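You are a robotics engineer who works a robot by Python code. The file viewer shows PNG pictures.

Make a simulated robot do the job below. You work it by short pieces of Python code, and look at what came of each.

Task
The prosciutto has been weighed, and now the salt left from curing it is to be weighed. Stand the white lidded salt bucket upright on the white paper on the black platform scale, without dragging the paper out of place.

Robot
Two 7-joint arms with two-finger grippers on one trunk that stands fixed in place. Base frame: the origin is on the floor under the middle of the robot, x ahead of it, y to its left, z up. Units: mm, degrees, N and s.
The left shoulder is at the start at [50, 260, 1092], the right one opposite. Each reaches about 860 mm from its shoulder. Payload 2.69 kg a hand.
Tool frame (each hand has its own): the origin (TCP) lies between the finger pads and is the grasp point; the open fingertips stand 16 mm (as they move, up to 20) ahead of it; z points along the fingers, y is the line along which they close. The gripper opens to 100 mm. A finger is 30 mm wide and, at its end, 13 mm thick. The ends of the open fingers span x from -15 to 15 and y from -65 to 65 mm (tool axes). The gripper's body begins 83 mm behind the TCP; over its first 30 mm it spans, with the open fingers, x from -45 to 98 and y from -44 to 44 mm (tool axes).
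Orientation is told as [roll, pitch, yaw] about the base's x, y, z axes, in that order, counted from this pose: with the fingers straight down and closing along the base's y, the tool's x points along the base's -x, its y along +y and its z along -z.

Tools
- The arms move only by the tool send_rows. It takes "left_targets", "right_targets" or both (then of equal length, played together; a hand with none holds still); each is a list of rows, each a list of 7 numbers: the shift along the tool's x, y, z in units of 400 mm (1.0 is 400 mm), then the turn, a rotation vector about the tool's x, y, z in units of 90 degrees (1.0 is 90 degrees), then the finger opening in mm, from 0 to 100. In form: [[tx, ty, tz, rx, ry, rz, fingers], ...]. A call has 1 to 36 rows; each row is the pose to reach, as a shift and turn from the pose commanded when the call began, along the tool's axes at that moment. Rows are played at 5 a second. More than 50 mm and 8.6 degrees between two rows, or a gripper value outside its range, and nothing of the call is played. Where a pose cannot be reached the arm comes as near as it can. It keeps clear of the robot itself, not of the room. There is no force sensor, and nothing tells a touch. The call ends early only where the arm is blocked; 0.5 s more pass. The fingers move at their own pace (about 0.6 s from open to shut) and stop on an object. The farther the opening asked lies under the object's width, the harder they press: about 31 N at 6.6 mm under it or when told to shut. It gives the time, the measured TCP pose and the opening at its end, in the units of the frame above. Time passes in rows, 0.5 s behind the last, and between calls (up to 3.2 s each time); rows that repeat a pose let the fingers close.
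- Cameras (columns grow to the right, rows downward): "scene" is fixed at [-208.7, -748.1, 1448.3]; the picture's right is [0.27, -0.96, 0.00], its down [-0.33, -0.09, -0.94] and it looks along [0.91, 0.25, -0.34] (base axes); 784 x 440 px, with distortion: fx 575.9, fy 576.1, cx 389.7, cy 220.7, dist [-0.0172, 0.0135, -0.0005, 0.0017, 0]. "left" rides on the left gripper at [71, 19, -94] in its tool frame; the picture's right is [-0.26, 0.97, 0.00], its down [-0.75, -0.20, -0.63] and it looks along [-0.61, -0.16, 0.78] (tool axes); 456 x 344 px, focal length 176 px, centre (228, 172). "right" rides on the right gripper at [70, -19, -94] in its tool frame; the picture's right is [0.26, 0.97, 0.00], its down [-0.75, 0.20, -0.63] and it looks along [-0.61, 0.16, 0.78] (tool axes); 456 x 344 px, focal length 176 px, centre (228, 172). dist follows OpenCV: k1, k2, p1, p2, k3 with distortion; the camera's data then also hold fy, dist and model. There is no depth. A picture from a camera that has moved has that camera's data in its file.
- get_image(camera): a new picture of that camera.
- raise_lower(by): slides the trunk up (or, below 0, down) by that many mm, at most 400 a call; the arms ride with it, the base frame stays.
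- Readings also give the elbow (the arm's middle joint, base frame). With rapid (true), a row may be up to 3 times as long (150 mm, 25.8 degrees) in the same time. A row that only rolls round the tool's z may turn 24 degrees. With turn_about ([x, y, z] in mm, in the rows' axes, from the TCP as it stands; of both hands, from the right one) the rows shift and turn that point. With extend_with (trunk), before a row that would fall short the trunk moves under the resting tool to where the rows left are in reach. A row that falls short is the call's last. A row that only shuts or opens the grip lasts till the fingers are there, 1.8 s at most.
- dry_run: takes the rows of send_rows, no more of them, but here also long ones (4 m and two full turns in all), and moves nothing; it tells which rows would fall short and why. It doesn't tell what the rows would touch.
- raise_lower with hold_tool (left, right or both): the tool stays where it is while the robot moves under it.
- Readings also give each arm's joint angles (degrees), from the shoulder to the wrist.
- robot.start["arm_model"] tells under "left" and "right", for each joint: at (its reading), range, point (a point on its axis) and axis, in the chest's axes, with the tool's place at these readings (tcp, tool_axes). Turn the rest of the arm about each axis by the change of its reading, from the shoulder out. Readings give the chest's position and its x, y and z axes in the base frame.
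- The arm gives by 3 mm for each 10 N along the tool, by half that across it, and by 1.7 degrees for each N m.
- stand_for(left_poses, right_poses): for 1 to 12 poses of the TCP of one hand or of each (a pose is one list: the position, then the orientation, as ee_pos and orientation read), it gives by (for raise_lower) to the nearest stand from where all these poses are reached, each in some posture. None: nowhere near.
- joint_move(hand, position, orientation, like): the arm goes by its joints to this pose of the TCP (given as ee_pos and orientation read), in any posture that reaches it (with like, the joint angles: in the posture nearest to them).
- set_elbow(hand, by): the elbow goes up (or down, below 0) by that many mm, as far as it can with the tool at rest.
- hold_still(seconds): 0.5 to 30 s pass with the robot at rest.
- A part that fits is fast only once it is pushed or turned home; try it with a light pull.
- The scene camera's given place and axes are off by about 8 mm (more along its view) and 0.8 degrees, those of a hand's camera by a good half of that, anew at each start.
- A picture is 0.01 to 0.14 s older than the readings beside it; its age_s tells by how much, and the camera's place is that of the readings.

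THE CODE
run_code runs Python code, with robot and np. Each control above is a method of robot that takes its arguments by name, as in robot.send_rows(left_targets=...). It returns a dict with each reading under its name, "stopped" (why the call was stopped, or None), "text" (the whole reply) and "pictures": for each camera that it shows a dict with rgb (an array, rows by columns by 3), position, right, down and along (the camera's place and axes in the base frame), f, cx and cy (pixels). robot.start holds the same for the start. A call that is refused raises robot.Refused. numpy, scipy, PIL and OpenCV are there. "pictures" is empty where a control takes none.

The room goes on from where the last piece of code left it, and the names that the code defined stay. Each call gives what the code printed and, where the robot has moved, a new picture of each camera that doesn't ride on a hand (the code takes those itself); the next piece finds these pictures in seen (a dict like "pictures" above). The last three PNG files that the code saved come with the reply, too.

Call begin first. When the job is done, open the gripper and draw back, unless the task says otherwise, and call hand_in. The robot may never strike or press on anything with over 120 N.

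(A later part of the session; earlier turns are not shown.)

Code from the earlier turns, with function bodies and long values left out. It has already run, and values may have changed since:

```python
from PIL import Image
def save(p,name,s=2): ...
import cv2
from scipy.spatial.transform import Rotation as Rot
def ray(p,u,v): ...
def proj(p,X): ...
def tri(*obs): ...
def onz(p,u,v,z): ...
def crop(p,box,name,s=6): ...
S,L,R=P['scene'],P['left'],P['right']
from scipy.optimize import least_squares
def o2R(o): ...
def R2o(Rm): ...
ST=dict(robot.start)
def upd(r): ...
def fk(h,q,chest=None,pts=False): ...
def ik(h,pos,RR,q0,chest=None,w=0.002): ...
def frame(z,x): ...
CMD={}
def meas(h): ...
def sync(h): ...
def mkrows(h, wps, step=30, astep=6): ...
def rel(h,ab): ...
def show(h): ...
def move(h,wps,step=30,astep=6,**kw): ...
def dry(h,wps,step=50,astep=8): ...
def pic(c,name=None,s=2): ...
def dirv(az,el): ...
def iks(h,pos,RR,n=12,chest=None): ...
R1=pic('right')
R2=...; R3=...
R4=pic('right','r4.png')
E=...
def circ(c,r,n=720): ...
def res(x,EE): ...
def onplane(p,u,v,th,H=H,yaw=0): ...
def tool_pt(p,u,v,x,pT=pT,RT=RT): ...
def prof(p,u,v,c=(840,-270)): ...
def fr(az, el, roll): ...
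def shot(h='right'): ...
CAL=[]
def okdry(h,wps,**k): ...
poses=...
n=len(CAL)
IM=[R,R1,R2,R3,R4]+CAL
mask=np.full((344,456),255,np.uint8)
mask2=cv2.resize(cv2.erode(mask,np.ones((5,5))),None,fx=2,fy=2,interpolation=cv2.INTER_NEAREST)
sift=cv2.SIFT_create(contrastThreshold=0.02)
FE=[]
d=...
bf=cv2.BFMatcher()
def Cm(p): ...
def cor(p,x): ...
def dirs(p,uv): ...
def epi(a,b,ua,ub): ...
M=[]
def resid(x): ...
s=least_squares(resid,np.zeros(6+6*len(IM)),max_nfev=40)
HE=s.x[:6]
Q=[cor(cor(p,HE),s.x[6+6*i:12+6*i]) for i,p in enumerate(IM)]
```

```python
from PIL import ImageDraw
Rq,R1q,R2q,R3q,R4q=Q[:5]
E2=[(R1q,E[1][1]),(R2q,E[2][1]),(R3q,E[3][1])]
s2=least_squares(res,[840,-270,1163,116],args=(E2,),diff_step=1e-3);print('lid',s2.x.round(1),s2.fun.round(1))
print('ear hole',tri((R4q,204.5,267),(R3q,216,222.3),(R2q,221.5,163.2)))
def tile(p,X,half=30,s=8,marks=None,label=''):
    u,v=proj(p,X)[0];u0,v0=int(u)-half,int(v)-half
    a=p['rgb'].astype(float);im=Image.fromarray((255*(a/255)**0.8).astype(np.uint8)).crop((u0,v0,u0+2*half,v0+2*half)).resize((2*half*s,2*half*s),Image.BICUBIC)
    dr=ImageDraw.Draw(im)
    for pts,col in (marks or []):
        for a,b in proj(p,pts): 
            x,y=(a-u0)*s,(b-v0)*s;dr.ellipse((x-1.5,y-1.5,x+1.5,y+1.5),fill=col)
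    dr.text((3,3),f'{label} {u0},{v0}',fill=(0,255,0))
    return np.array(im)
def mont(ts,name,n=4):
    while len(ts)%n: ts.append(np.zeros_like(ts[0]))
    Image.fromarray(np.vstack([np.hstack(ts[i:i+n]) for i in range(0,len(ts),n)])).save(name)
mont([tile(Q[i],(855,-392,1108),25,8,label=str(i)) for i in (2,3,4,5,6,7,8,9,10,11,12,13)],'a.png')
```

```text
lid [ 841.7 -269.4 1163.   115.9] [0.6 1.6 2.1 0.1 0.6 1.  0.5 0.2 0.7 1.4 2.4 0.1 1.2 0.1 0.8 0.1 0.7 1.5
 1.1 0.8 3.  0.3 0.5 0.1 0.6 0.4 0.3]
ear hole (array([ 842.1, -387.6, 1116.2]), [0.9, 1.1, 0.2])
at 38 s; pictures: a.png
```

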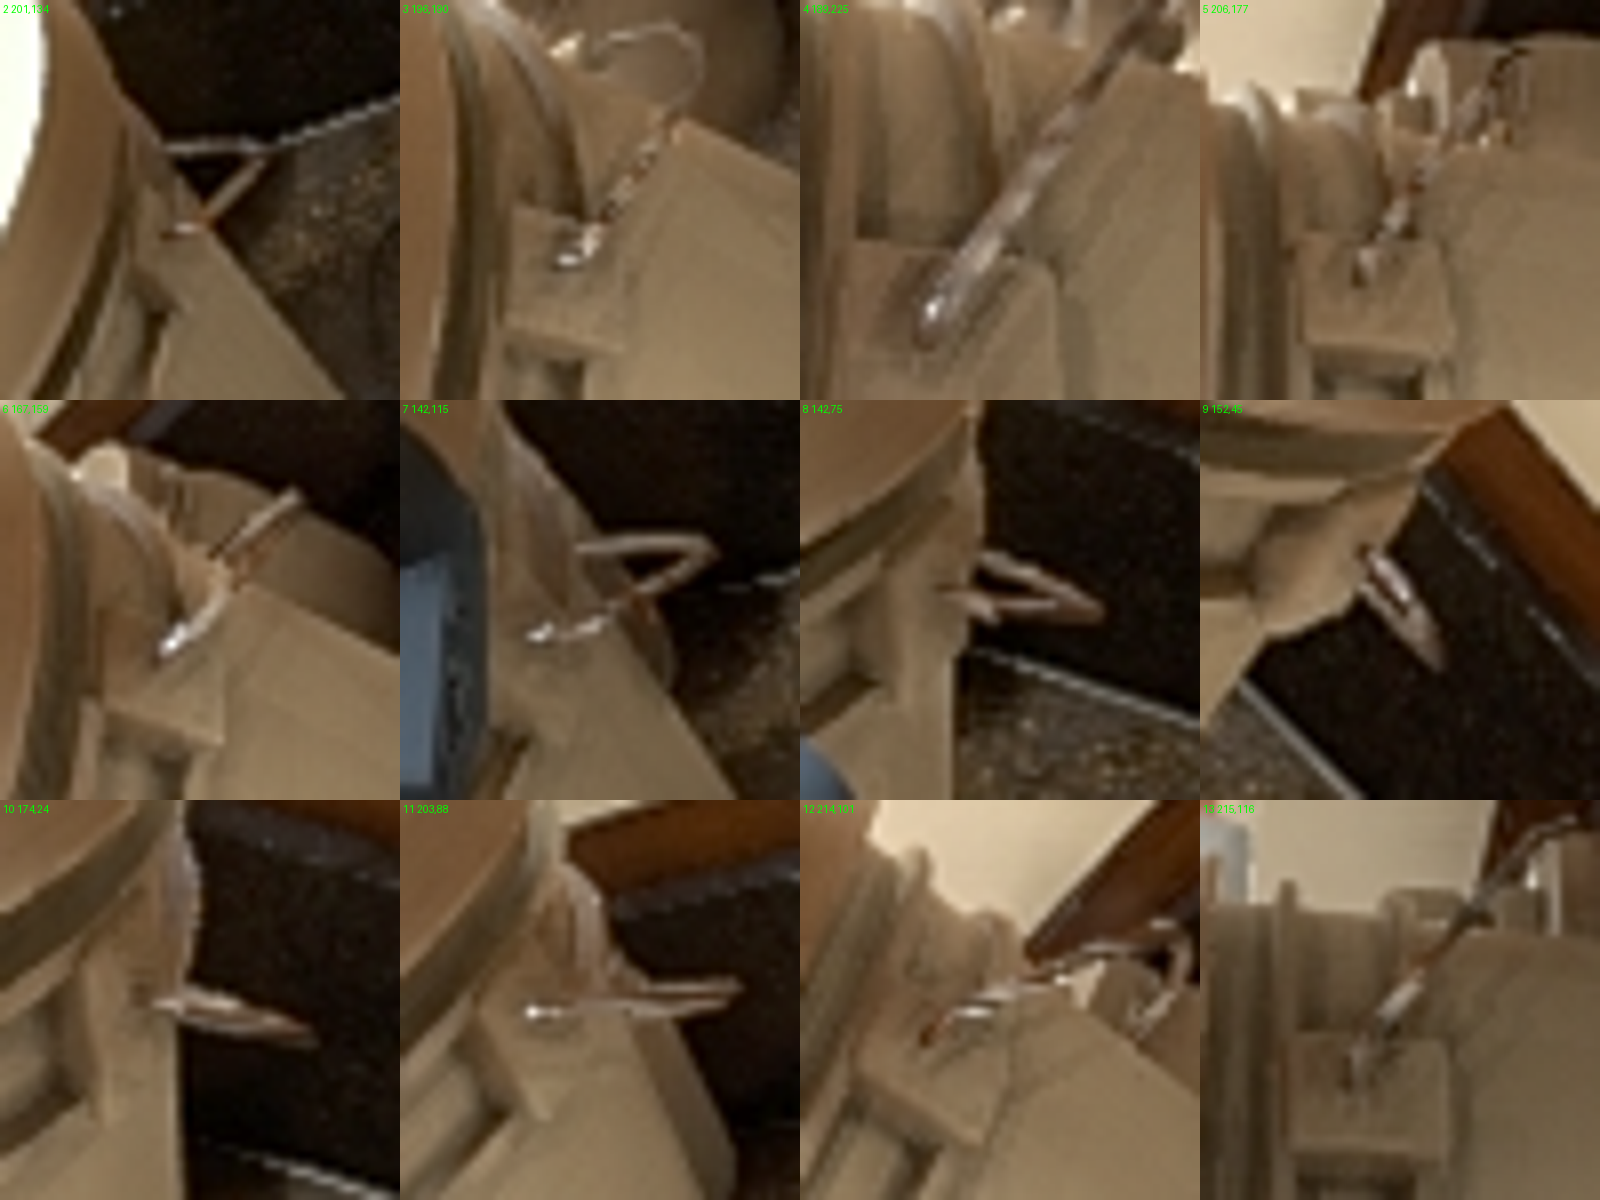

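```python
PK={2:[(168,237),(203,227),(235,190),(265,158),(240,147),(200,148),(168,150)],
3:[(160,266),(195,240),(235,180),(275,125),(300,85),(298,50),(270,28),(215,35),(175,45)],
4:[(125,338),(135,310),(200,215),(270,115),(330,35)],
5:[(160,280),(170,250),(220,180),(280,90),(320,50)],
6:[(158,258),(205,220),(235,175),(300,95)],
7:[(125,240),(195,230),(260,190),(315,152),(280,140),(180,147)],
8:[(140,190),(195,215),(295,212),(250,182),(185,158)],
11:[(120,210),(190,210),(300,207),(338,188)],
12:[(125,238),(160,215),(240,185),(300,148),(360,125),(385,150),(370,195)],
13:[(155,280),(165,240),(220,175),(290,85),(360,22)]}
OB={}
for i,l in PK.items():
    u,v=proj(Q[i],(855,-392,1108))[0];OB[i]=[(int(u)-25+a/8,int(v)-25+b/8) for a,b in l]
print('hole',tri(*[(Q[i],*OB[i][0]) for i in OB]))
print('bend',tri(*[(Q[i],*OB[i][1]) for i in OB]))
from scipy.interpolate import PchipInterpolator
ANG=np.array([0,15,30,45,60,75.])
def wire(x,th=None,n=300):
    hx,hy,hz,t,yaw=x[:5];t=t if th is None else th
    a=np.linspace(0,75,n);r=PchipInterpolator(ANG,x[5:11])(a)
    s=np.r_[np.zeros(20),r*np.sin(np.radians(a))];l=np.r_[np.linspace(116,r[0],20),r*np.cos(np.radians(a))]
    return np.array([hx,hy,hz])+np.outer(s,dirv(yaw,t))-np.outer(l,dirv(yaw+90,0))
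def rw(x):
    W=wire(np.r_[x[0],-269.5,x[1:3],0,x[3:]],n=1500);out=[]
    for i,l in OB.items():
        uv=proj(Q[i],W)
        for p in l: out.append(np.linalg.norm(uv-p,axis=1).min())
    return np.r_[out,0.03*np.diff(x[3:],2)]
s3=least_squares(rw,[842,1116,-29,128,131,135,134,133,133],diff_step=1e-3,loss='soft_l1',f_scale=0.5)
WX=np.r_[s3.x[0],-269.5,s3.x[1:3],0,s3.x[3:]];print(WX.round(1),s3.fun.round(1))
print(wire(WX)[20::20].round(1))
mont([tile(Q[i],(855,-392,1108),25,8,marks=[(wire(WX)[::10],(0,255,0))],label=str(i)) for i in (2,3,4,5,6,7,8,9,10,11,12,13)],'a.png')
```

```text
hole (array([ 841.3, -387.2, 1116.2]), [1.2, 1.0, 0.2, 0.4, 1.0, 1.7, 0.2, 2.7, 1.1, 0.9])
bend (array([ 840.7, -398.4, 1115.9]), [0.6, 2.0, 3.0, 1.6, 3.2, 0.8, 2.0, 1.2, 0.3, 0.9])
[ 842.1 -269.5 1115.3  -31.6    0.   126.9  133.7  139.5  136.7  136.4
  136. ] [ 0.3  0.6  0.2  0.3  0.7  0.4  0.1  0.1  0.2  0.4  0.3  0.8  0.8  0.
  0.5  1.6  0.6  1.1  0.4  0.1  0.4  0.6  0.8  0.   0.2  0.3  0.3  0.3
  0.7  0.2  0.7  1.1  0.2  0.1  0.1  0.   0.1  0.7  0.5  0.3  0.3  1.7
  0.7  0.7  0.   1.3  0.1  0.9  0.4  0.8  0.1  0.5  0.3  0.2  0.5  0.
  0.1 -0.  -0.3  0.1 -0. ]
[[ 842.1 -396.4 1115.3]
 [ 851.7 -398.3 1109.3]
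 [ 861.6 -399.1 1103.2]
 [ 871.7 -398.6 1097.1]
 [ 881.9 -397.4 1090.8]
 [ 892.1 -395.  1084.5]
 [ 901.7 -390.2 1078.6]
 [ 910.1 -383.  1073.4]
 [ 917.6 -374.6 1068.8]
 [ 924.6 -365.9 1064.5]
 [ 931.4 -357.  1060.3]
 [ 937.5 -347.4 1056.6]
 [ 942.9 -337.3 1053.3]
 [ 947.4 -326.6 1050.4]
 [ 951.2 -315.5 1048.1]]
at 38 s; pictures: a.png
```

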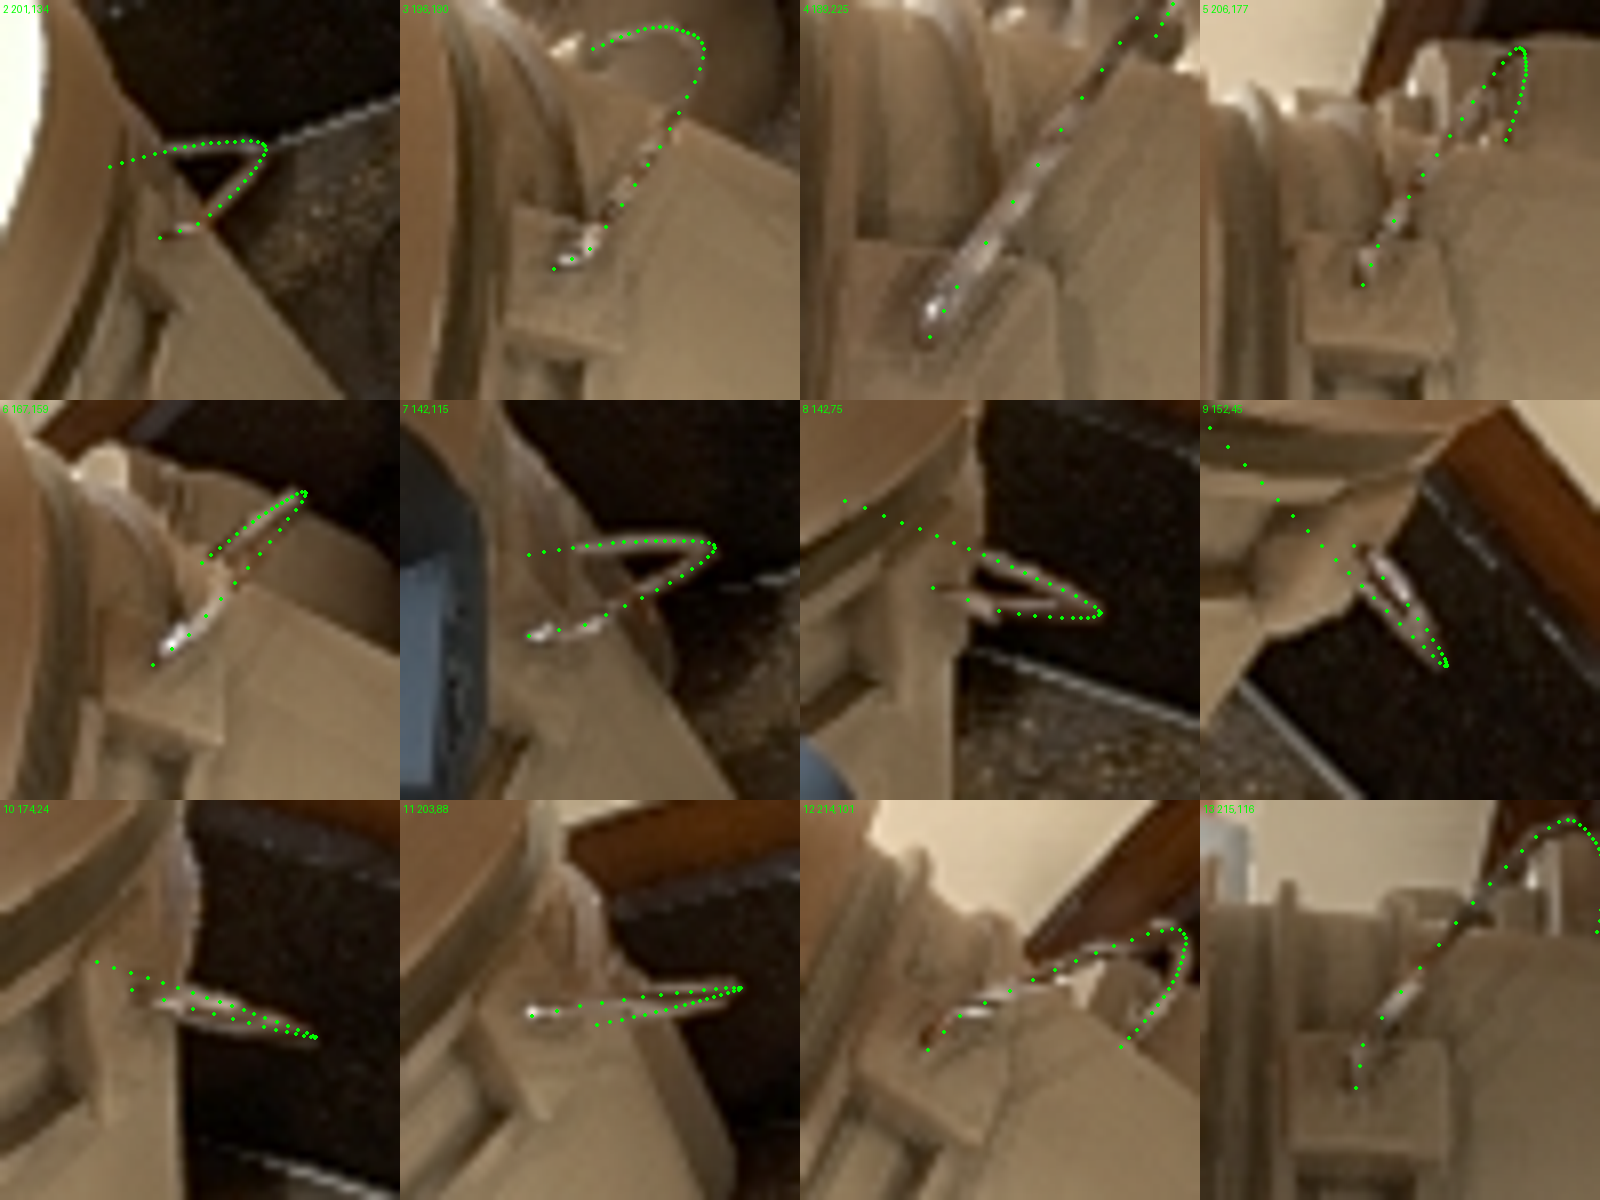

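```python
CP=np.mean([c['tR'].T@(c['position']-c['tp']) for c in CAL],0);CR=np.mean([c['tR'].T@Cm(c) for c in CAL],0);U,_,V=np.linalg.svd(CR);CR=U@V
TC=cor(dict(position=CP,right=CR[:,0],down=CR[:,1],along=CR[:,2],f=176.1,cx=228.,cy=172.),HE);print(TC)
avg=np.median([c['rgb'] for c in CAL],0).astype(np.uint8)
TC['rgb']=avg
a=dict(TC);a['rgb']=CAL[1]['rgb'];b=dict(TC);b['rgb']=CAL[3]['rgb']
def cr(p,box,s=8):
    return np.array(Image.fromarray((255*(p['rgb']/255)**0.6).astype(np.uint8)).crop(box).resize(((box[2]-box[0])*s,(box[3]-box[1])*s),Image.BICUBIC))
Image.fromarray(np.hstack([cr(CAL[5],(90,105,170,225)),cr(CAL[5],(270,140,350,260))])).save('a.png')
sc=seen['scene'];crop(sc,(350,150,460,270),'b.png',8)
Lp=pic('left','c.png')
```

```text
{'position': array([ 69.79401251, -16.13683823, -91.38634783]), 'right': array([ 0.24212042,  0.97024477, -0.00167188]), 'down': array([-0.7535873 ,  0.18696855, -0.63019755]), 'along': array([-0.61113329,  0.1538436 ,  0.77643303]), 'f': 176.1, 'cx': 228.0, 'cy': 172.0}
at 38 s; pictures: a.png, b.png, c.png
```

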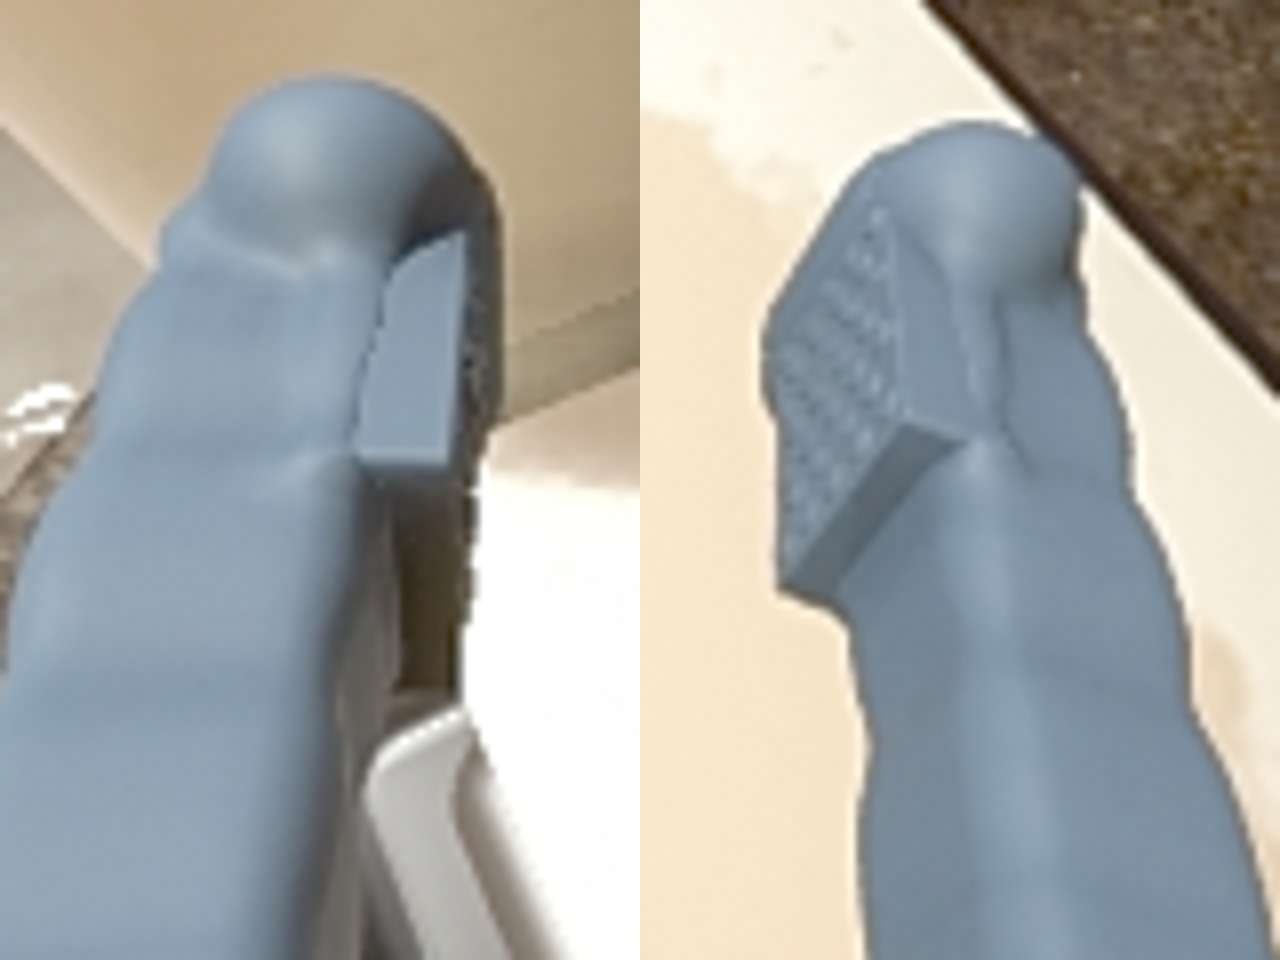

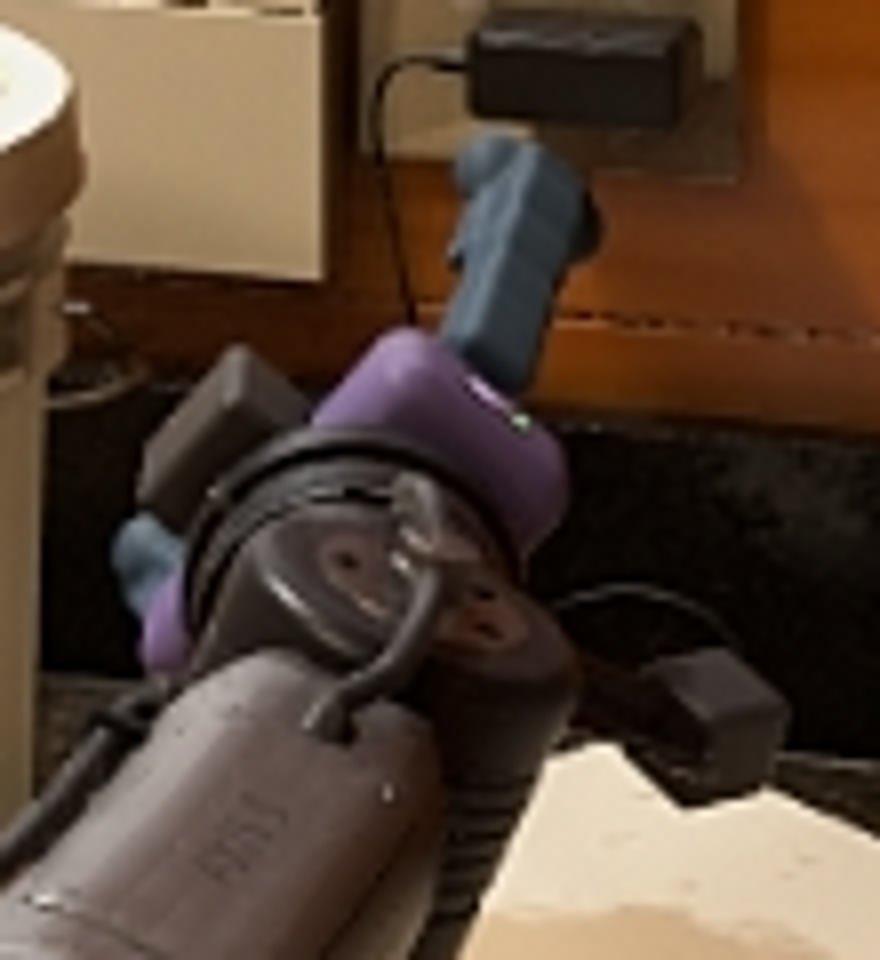

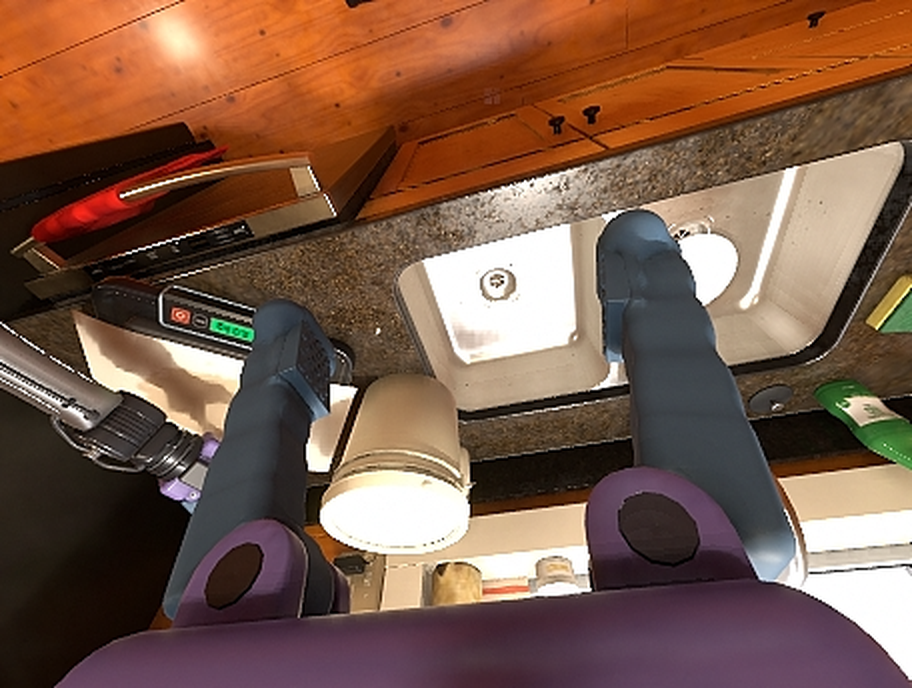

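```python
TM=dict(TC);mi=np.array([1,-1,1.])
for k in ('position','right','down','along'): TM[k]=TC[k]*mi
lf=lambda a,b:(TM,90+a/8,105+b/8);rf=lambda a,b:(TC,270+(a-640)/8,140+b/8)
print('pad rear top',tri(lf(448,462),rf(908,415)))
print('pad front top',tri(lf(465,232),rf(885,205)))
print('pad rear bottom',tri(lf(358,460),rf(968,437)))
print('ball',tri(lf(335,188),rf(985,215)))
print('neck',tri(lf(310,265),rf(995,295)))
print('shaft',tri(lf(320,455),rf(1020,470)))
for y in (45,47,49):
    o,d=ray(*rf(780,585));print((o+d*(y-o[1])/d[1]).round(1))
B=tri(lf(335,188),rf(985,215))[0];print(np.linalg.norm(B-TC['position'])*12/176*np.cos(np.arctan(85/176))**1.5)
```

```text
pad rear top (array([ 10.7,  42.8, -21.2]), [0.1, 0.1])
pad front top (array([10.1, 51.2,  6.7]), [0.2, 0.2])
pad rear bottom (array([  9.7,  48. , -21.3]), [0.2, 0.2])
ball (array([10.8, 60.9,  7.6]), [0.1, 0.1])
neck (array([ 9.1, 59.2, -1.3]), [0.2, 0.2])
shaft (array([ 13.1,  47.9, -26.6]), [0.6, 0.6])
[-12.3  45.  -18.2]
[-15.   47.  -15.8]
[-17.7  49.  -13.4]
8.075736083935725
at 38 s; pictures: none, as the robot has not moved
```

```python
BT=np.array([-8,59.5,8.5])
HX,HZ=841.5,1116.
def Bpose(B,az,el=14,roll=0):
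    RR=fr(az,el,roll);return np.array(B,float)-RR@BT,RR
def wd(p,RR):
    sh=np.array(ST['chest position'])+[50,-260,0];return np.linalg.norm(p-205*RR[:,2]-sh)
for B in [(878,-395,1068),(882,-395,1108),(880,-395,1130),(870,-396,1148),(851,-397,1160),(835,-397,1160)]:
    print(B,[(az,round(wd(*Bpose(B,az)),1)) for az in (12,15,18,21,24,27,30)])
p,RR=Bpose((878,-395,1068),14);print(p,p-205*RR[:,2])
wp=[(*Bpose((800,-440,1066),14),None),(*Bpose((868,-420,1066),14),None)]
print(okdry('right',wp+[(p,RR,None)]))
```

```text
(878, -395, 1068) [(12, np.float64(645.8)), (15, np.float64(652.1)), (18, np.float64(659.1)), (21, np.float64(666.6)), (24, np.float64(674.7)), (27, np.float64(683.3)), (30, np.float64(692.4))]
(882, -395, 1108) [(12, np.float64(646.3)), (15, np.float64(652.7)), (18, np.float64(659.6)), (21, np.float64(667.2)), (24, np.float64(675.3)), (27, np.float64(683.9)), (30, np.float64(693.1))]
(880, -395, 1130) [(12, np.float64(643.7)), (15, np.float64(650.0)), (18, np.float64(657.0)), (21, np.float64(664.6)), (24, np.float64(672.7)), (27, np.float64(681.4)), (30, np.float64(690.5))]
(870, -396, 1148) [(12, np.float64(634.4)), (15, np.float64(640.8)), (18, np.float64(647.8)), (21, np.float64(655.5)), (24, np.float64(663.7)), (27, np.float64(672.4)), (30, np.float64(681.5))]
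(851, -397, 1160) [(12, np.float64(616.8)), (15, np.float64(623.3)), (18, np.float64(630.5)), (21, np.float64(638.2)), (24, np.float64(646.5)), (27, np.float64(655.3)), (30, np.float64(664.6))]
(835, -397, 1160) [(12, np.float64(601.7)), (15, np.float64(608.3)), (18, np.float64(615.5)), (21, np.float64(623.3)), (24, np.float64(631.7)), (27, np.float64(640.5)), (30, np.float64(649.8))]
[ 857.9660689  -408.23992906 1123.6762596 ] [ 664.96394063 -456.36076425 1074.082271  ]
True
at 38 s; pictures: scene
```

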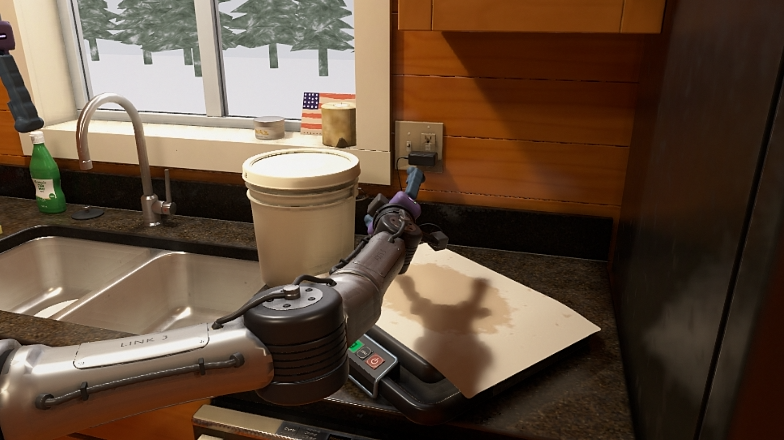

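```python
def Bnow():
    p,RR=meas('right');return (p+RR@BT).round(1)
def view(th=None,name='a.png',half=60,s=7,X=None):
    p=shot();q=cor(p,HE);marks=[]
    if th is not None: marks=[(wire(WX,th)[::10],(0,255,0))]
    save(p,'right.png');Image.fromarray(tile(q,Bnow() if X is None else X,half,s,marks=marks)).save(name);return q
r=move('right',[(*Bpose((790,-450,1075),13),None),(*Bpose((866,-420,1072),13),None)],step=20)
r=move('right',[(*Bpose((874,-404,1072),13),None)],step=5)
print(Bnow());V=view(-31.6)
```

```text
err [-0.2  0.2 -0.9] rot [-0.1 -0.1  0.1]
right pos [845.5, -432.7, 1126.8] ori [-104.1, 0.1, 103.1] open 99.9 q [78.5, 30.9, -66.1, 24.3, 16.8, 26.6, -34.9] elbow [338.9, -415.5, 1095.6] chest z 1146.4
err [ 0.3 -0.   0.5] rot [-0.1 -0.1  0.1]
right pos [854.0, -416.9, 1128.2] ori [-104.1, 0.1, 103.1] open 99.9 q [79.2, 27.9, -65.6, 21.5, 16.6, 26.6, -35.7] elbow [345.5, -397.5, 1097.4] chest z 1146.4
[ 874.4 -404.  1072.5]
at 42 s; pictures: scene, right.png, a.png
```

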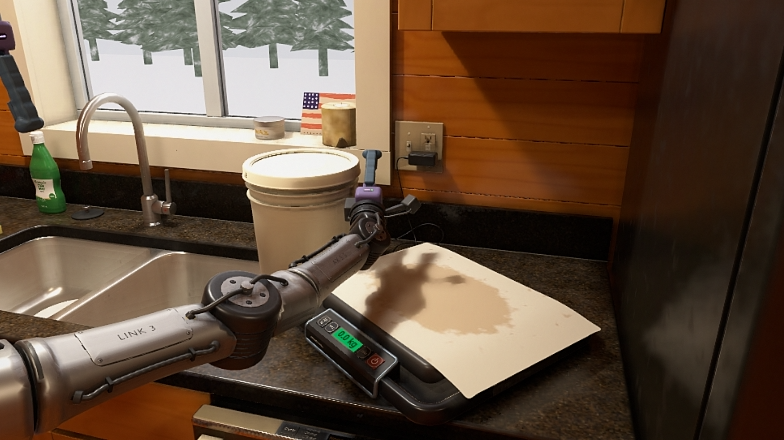

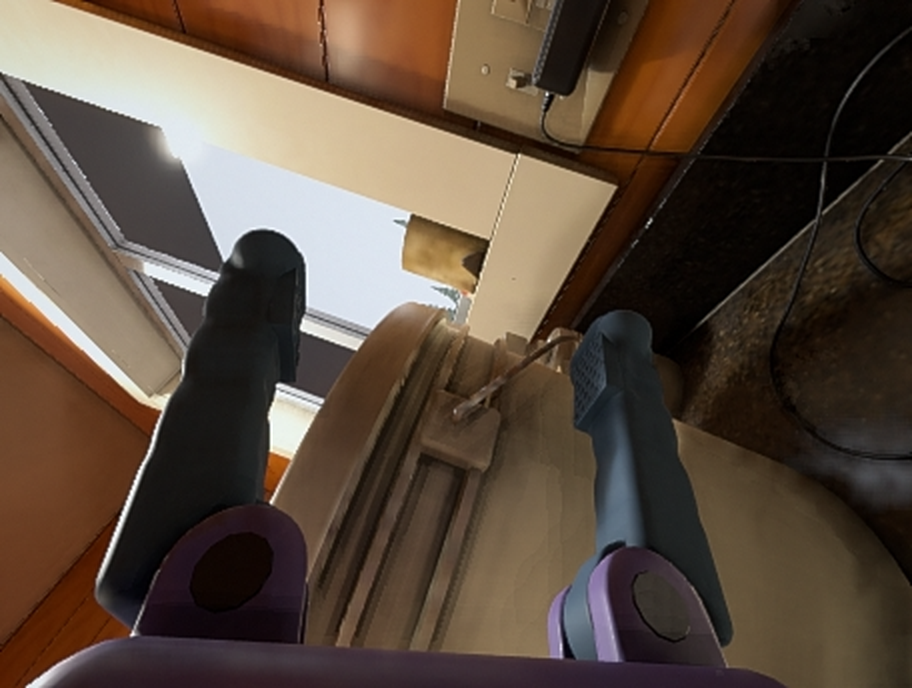

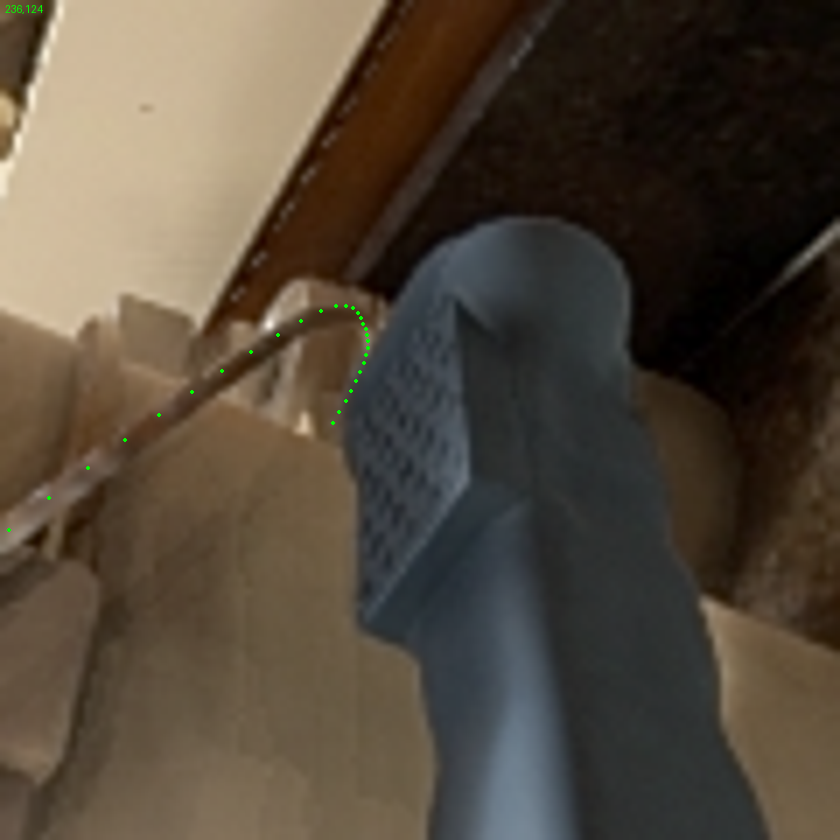

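```python
wp=[(*Bpose((877,-396,1075),13.5),None),(*Bpose((878,-396,1098),14),None)]
if okdry('right',wp):
    r=move('right',wp,step=3,astep=1)
print(Bnow());V=view(-15,X=(865,-398,1110))
```

```text
err [ 0.2 -1.   0.2] rot [-0.2 -0.   0.1]
right pos [858.2, -410.2, 1153.9] ori [-104.0, 0.2, 104.1] open 99.9 q [82.6, 26.7, -68.7, 19.3, 14.3, 26.7, -30.7] elbow [348.8, -394.4, 1110.4] chest z 1146.4
[ 878.3 -397.1 1098.2]
at 45 s; pictures: scene, right.png, a.png
```

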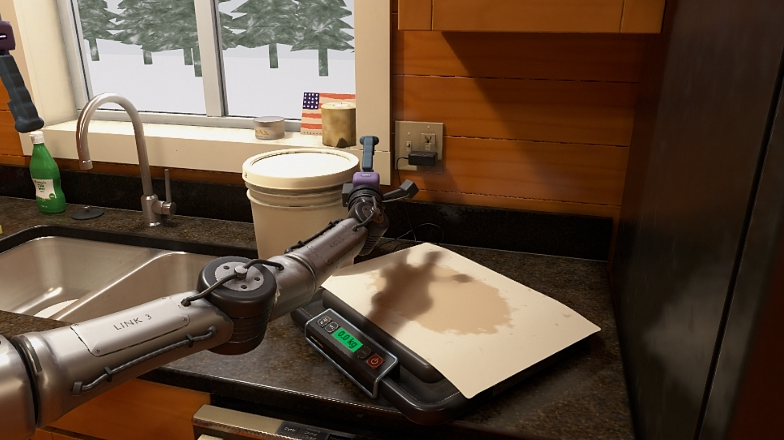

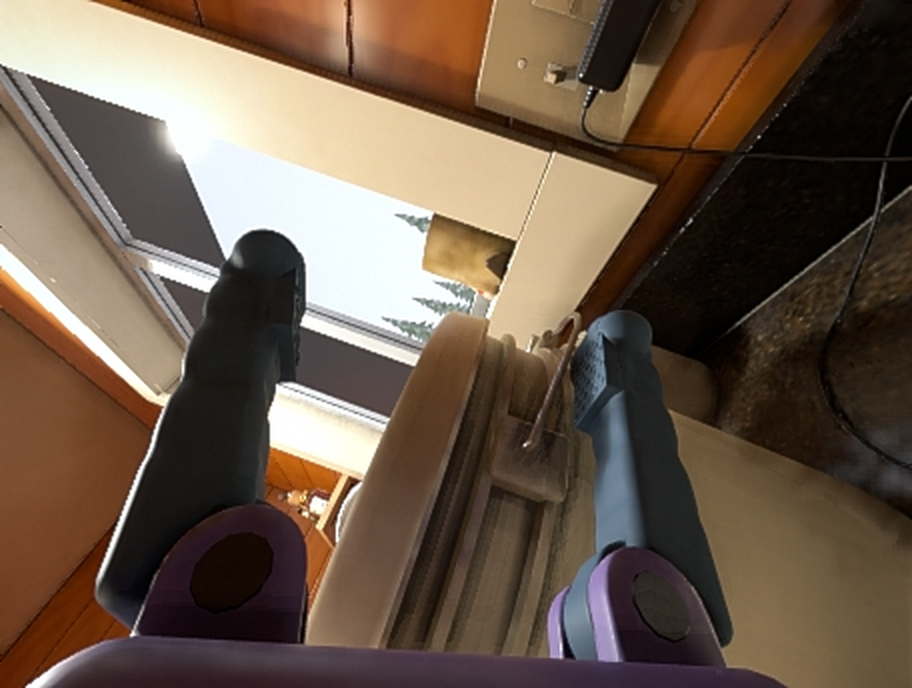

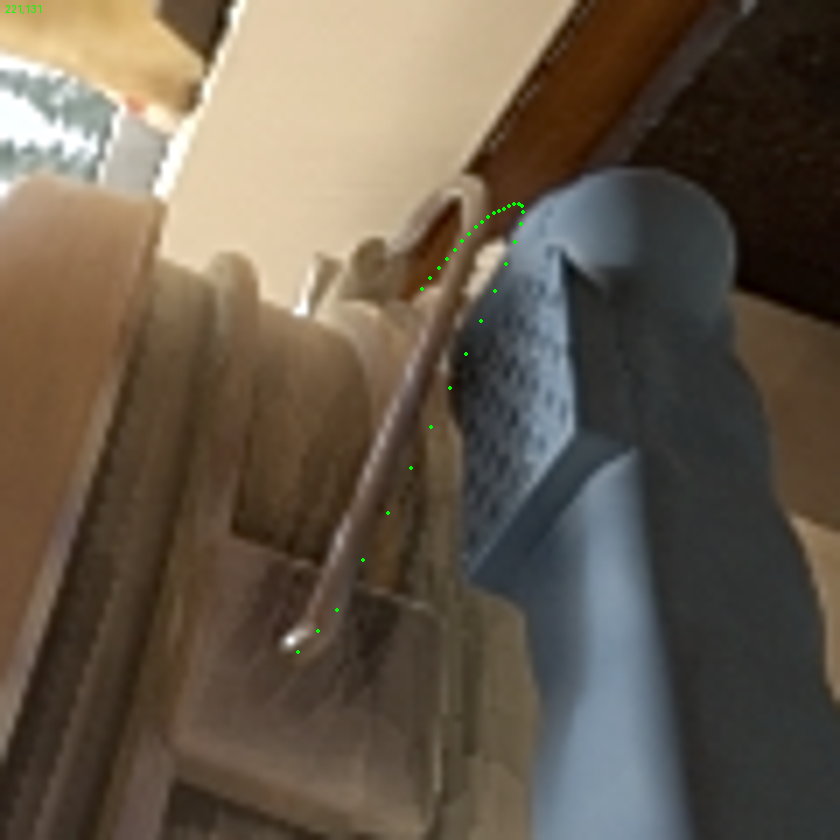

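```python
r=move('right',[(*Bpose((878,-396,1084),14),None)],step=3)
r=upd(robot.hold_still(seconds=1))
print(Bnow());V=view(-10,X=(865,-398,1110))
```

```text
err [-0.2  0.2 -1. ] rot [-0.1 -0.   0.2]
right pos [857.8, -409.0, 1138.7] ori [-104.0, 0.1, 104.2] open 99.9 q [81.4, 25.9, -67.6, 17.7, 14.6, 28.2, -32.2] elbow [353.9, -390.1, 1106.1] chest z 1146.4
[ 877.8 -395.7 1082.9]
at 47 s; pictures: scene, right.png, a.png
```

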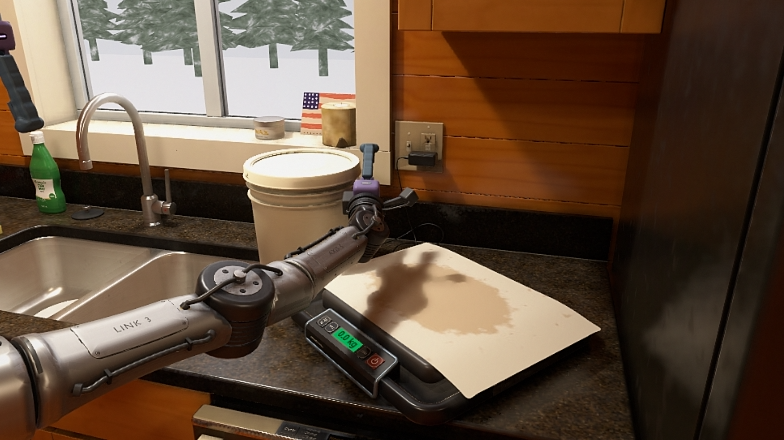

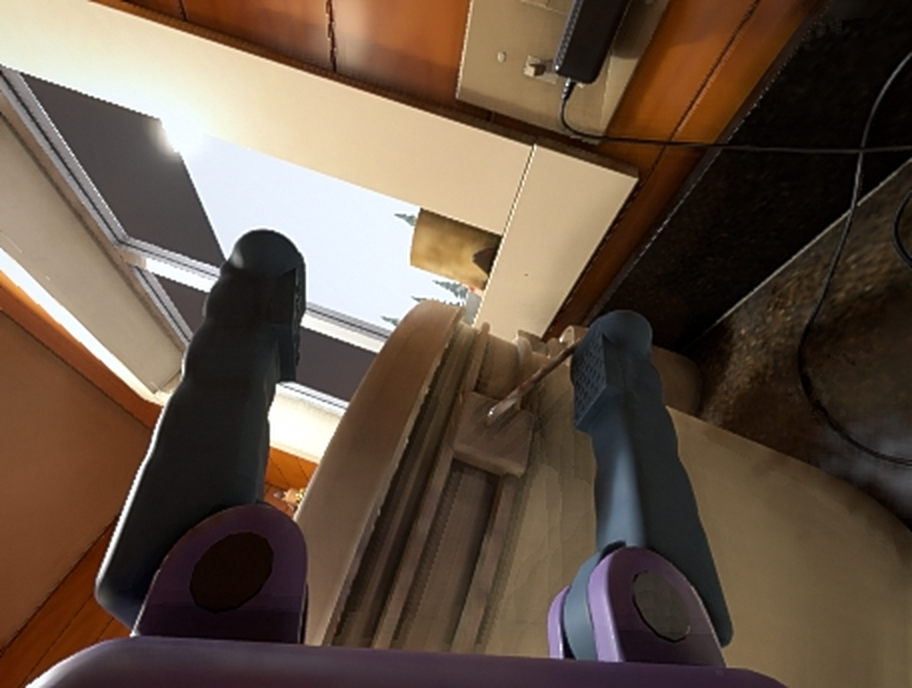

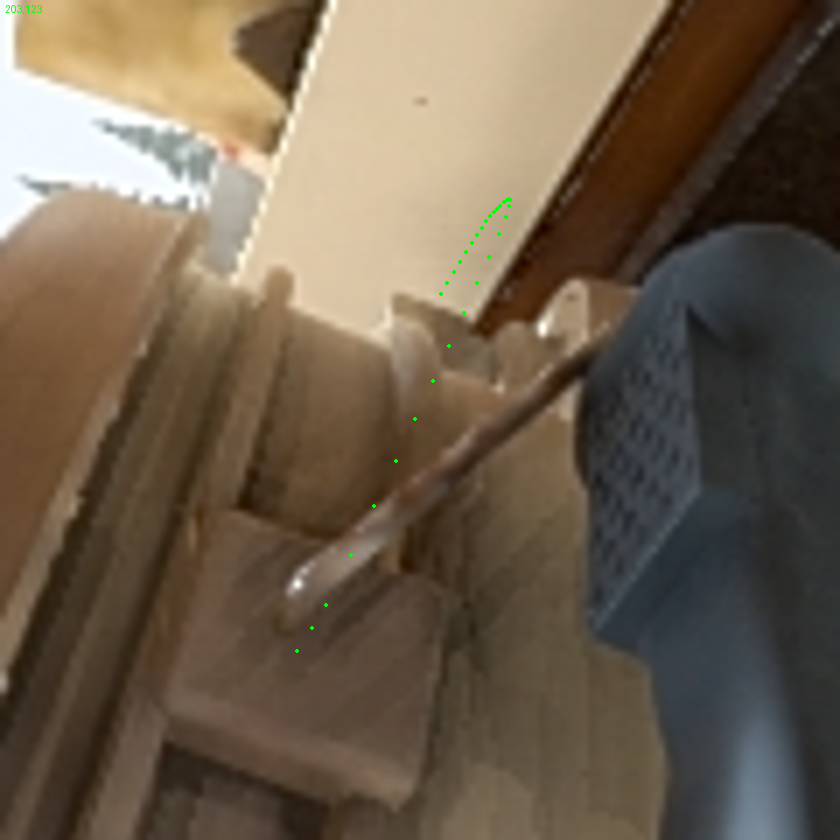

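```python
sc=robot.get_image(camera='scene')['pictures']['scene']
def sbs(ps,box,name,s=5):
    Image.fromarray(np.hstack([np.array(Image.fromarray(p['rgb']).crop(box).resize(((box[2]-box[0])*s,(box[3]-box[1])*s),Image.BICUBIC)) for p in ps])).save(name)
dd=dict(rgb=np.clip(128+2*(sc['rgb'].astype(int)-S['rgb']),0,255).astype(np.uint8))
sbs([S,sc,dd],(230,135,375,300),'a.png',4)
V=view(-30,name='b.png',X=(850,-398,1110),half=100,s=4)
p=V;im=tile(p,(850,-398,1110),100,5,marks=[(wire(WX,-30)[::10],(0,255,0)),(circ((841.7,-269.4,1163),116,200),(255,0,0))]);Image.fromarray(im).save('b.png')
```

```text
at 47 s; pictures: a.png, right.png, b.png
```

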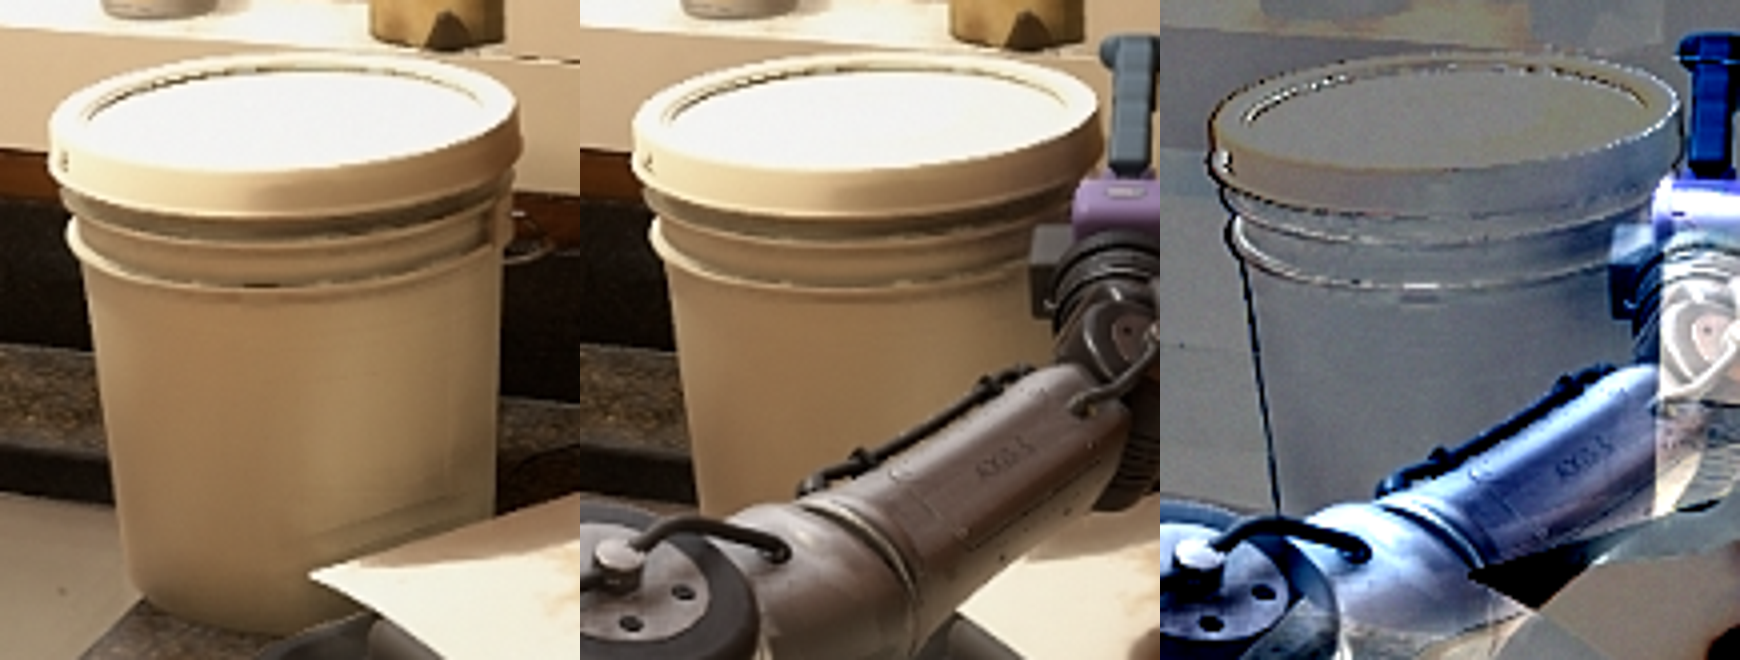

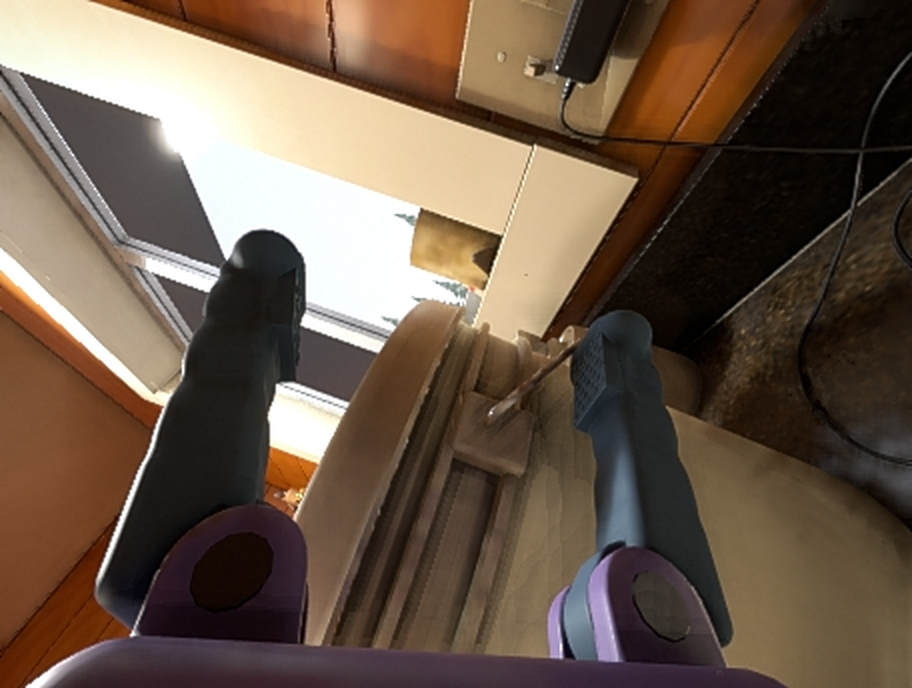

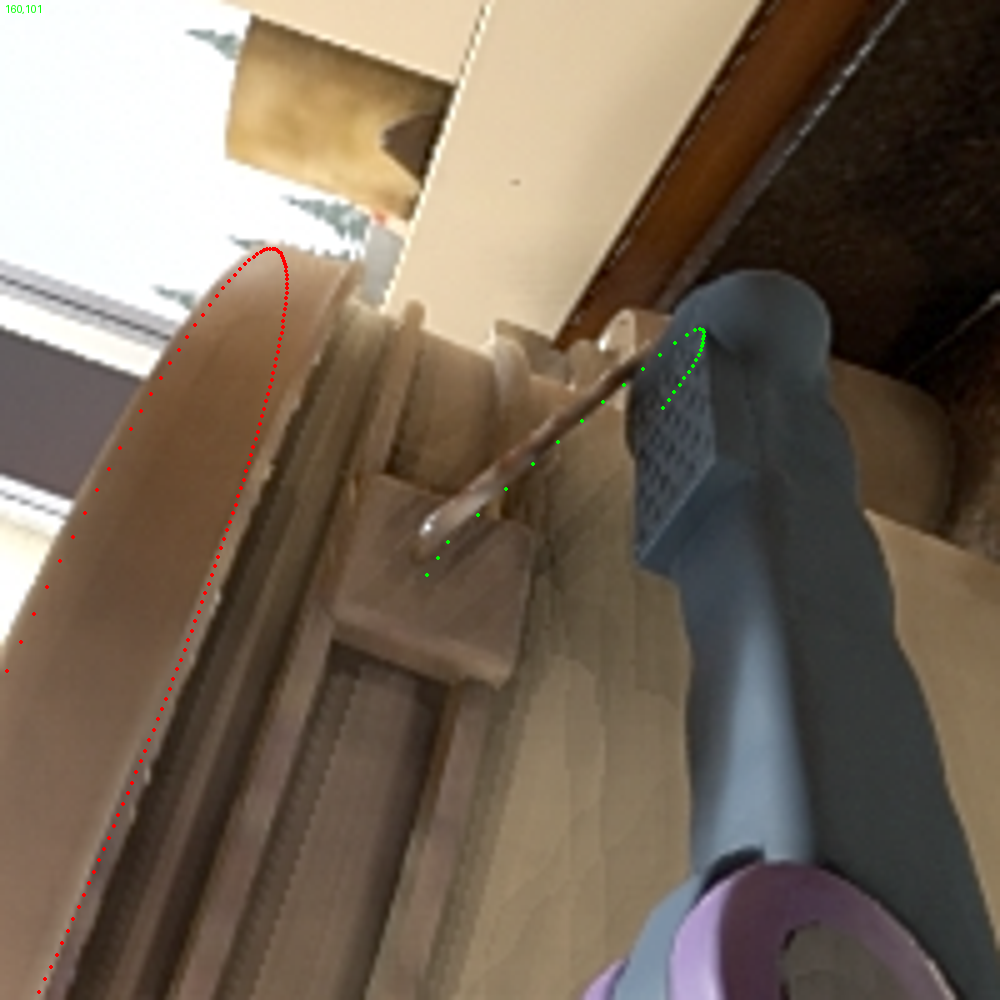

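```python
def scn(): return robot.get_image(camera='scene')['pictures']['scene']
def shift(a,b,box):
    ga,gb=[cv2.cvtColor(p['rgb'],cv2.COLOR_RGB2GRAY)[box[1]:box[3],box[0]:box[2]].astype(np.float32) for p in (a,b)]
    w=np.eye(2,3,dtype=np.float32)
    try: cc,w=cv2.findTransformECC(ga,gb,w,cv2.MOTION_TRANSLATION,(3,100,1e-5),None,3);return w[:,2].round(2),round(cc,3)
    except Exception as e: return None
LB=(238,150,275,215);REF=(250,92,360,142)
print(shift(S,sc,LB),shift(S,sc,REF))
VV=[]
r=move('right',[(*Bpose((876,-397,1070),13),None),(*Bpose((868,-425,1070),12),None)],step=5)
s1=scn();print(shift(S,s1,LB));VV.append(cor(shot(),HE))
for B,az in (((875,-440,1110),2),((810,-425,1110),14)):
    r=move('right',[(*Bpose(B,az),None)],step=15);VV.append(cor(shot(),HE))
r=upd(robot.hold_still(seconds=3));s2_=scn();print(shift(S,s2_,LB))
mont([tile(q,(855,-392,1108),35,8,marks=[(wire(WX)[::10],(0,255,0))],label=str(i)) for i,q in enumerate(VV)],'a.png',3)
```

```text
(array([ 0.8, -0.1], dtype=float32), 0.997) (array([0.01, 0.  ], dtype=float32), 0.999)
err [ 0.2 -0.1 -1.1] rot [-0.  -0.   0.1]
right pos [847.7, -437.6, 1124.6] ori [-104.0, 0.0, 102.1] open 99.9 q [78.4, 30.1, -64.6, 22.6, 15.6, 26.5, -35.1] elbow [341.7, -408.5, 1092.5] chest z 1146.4
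(array([ 0.87, -0.12], dtype=float32), 0.997)
err [ 0.8 -0.3 -1.1] rot [-0.1  0.2 -0. ]
right pos [853.5, -449.1, 1164.6] ori [-103.8, 0.1, 92.0] open 99.9 q [77.0, 30.8, -51.5, 32.3, 17.3, 9.6, -49.3] elbow [334.5, -413.8, 1091.4] chest z 1146.4
err [-0.5 -0.9 -1.3] rot [0.  0.3 0.1]
right pos [789.5, -439.1, 1164.4] ori [-103.7, -0.1, 104.1] open 99.9 q [73.0, 47.9, -61.4, 56.4, 20.3, 11.7, -36.7] elbow [276.8, -490.9, 1086.2] chest z 1146.4
(array([ 0.86, -0.12], dtype=float32), 0.997)
at 55 s; pictures: scene, a.png
```

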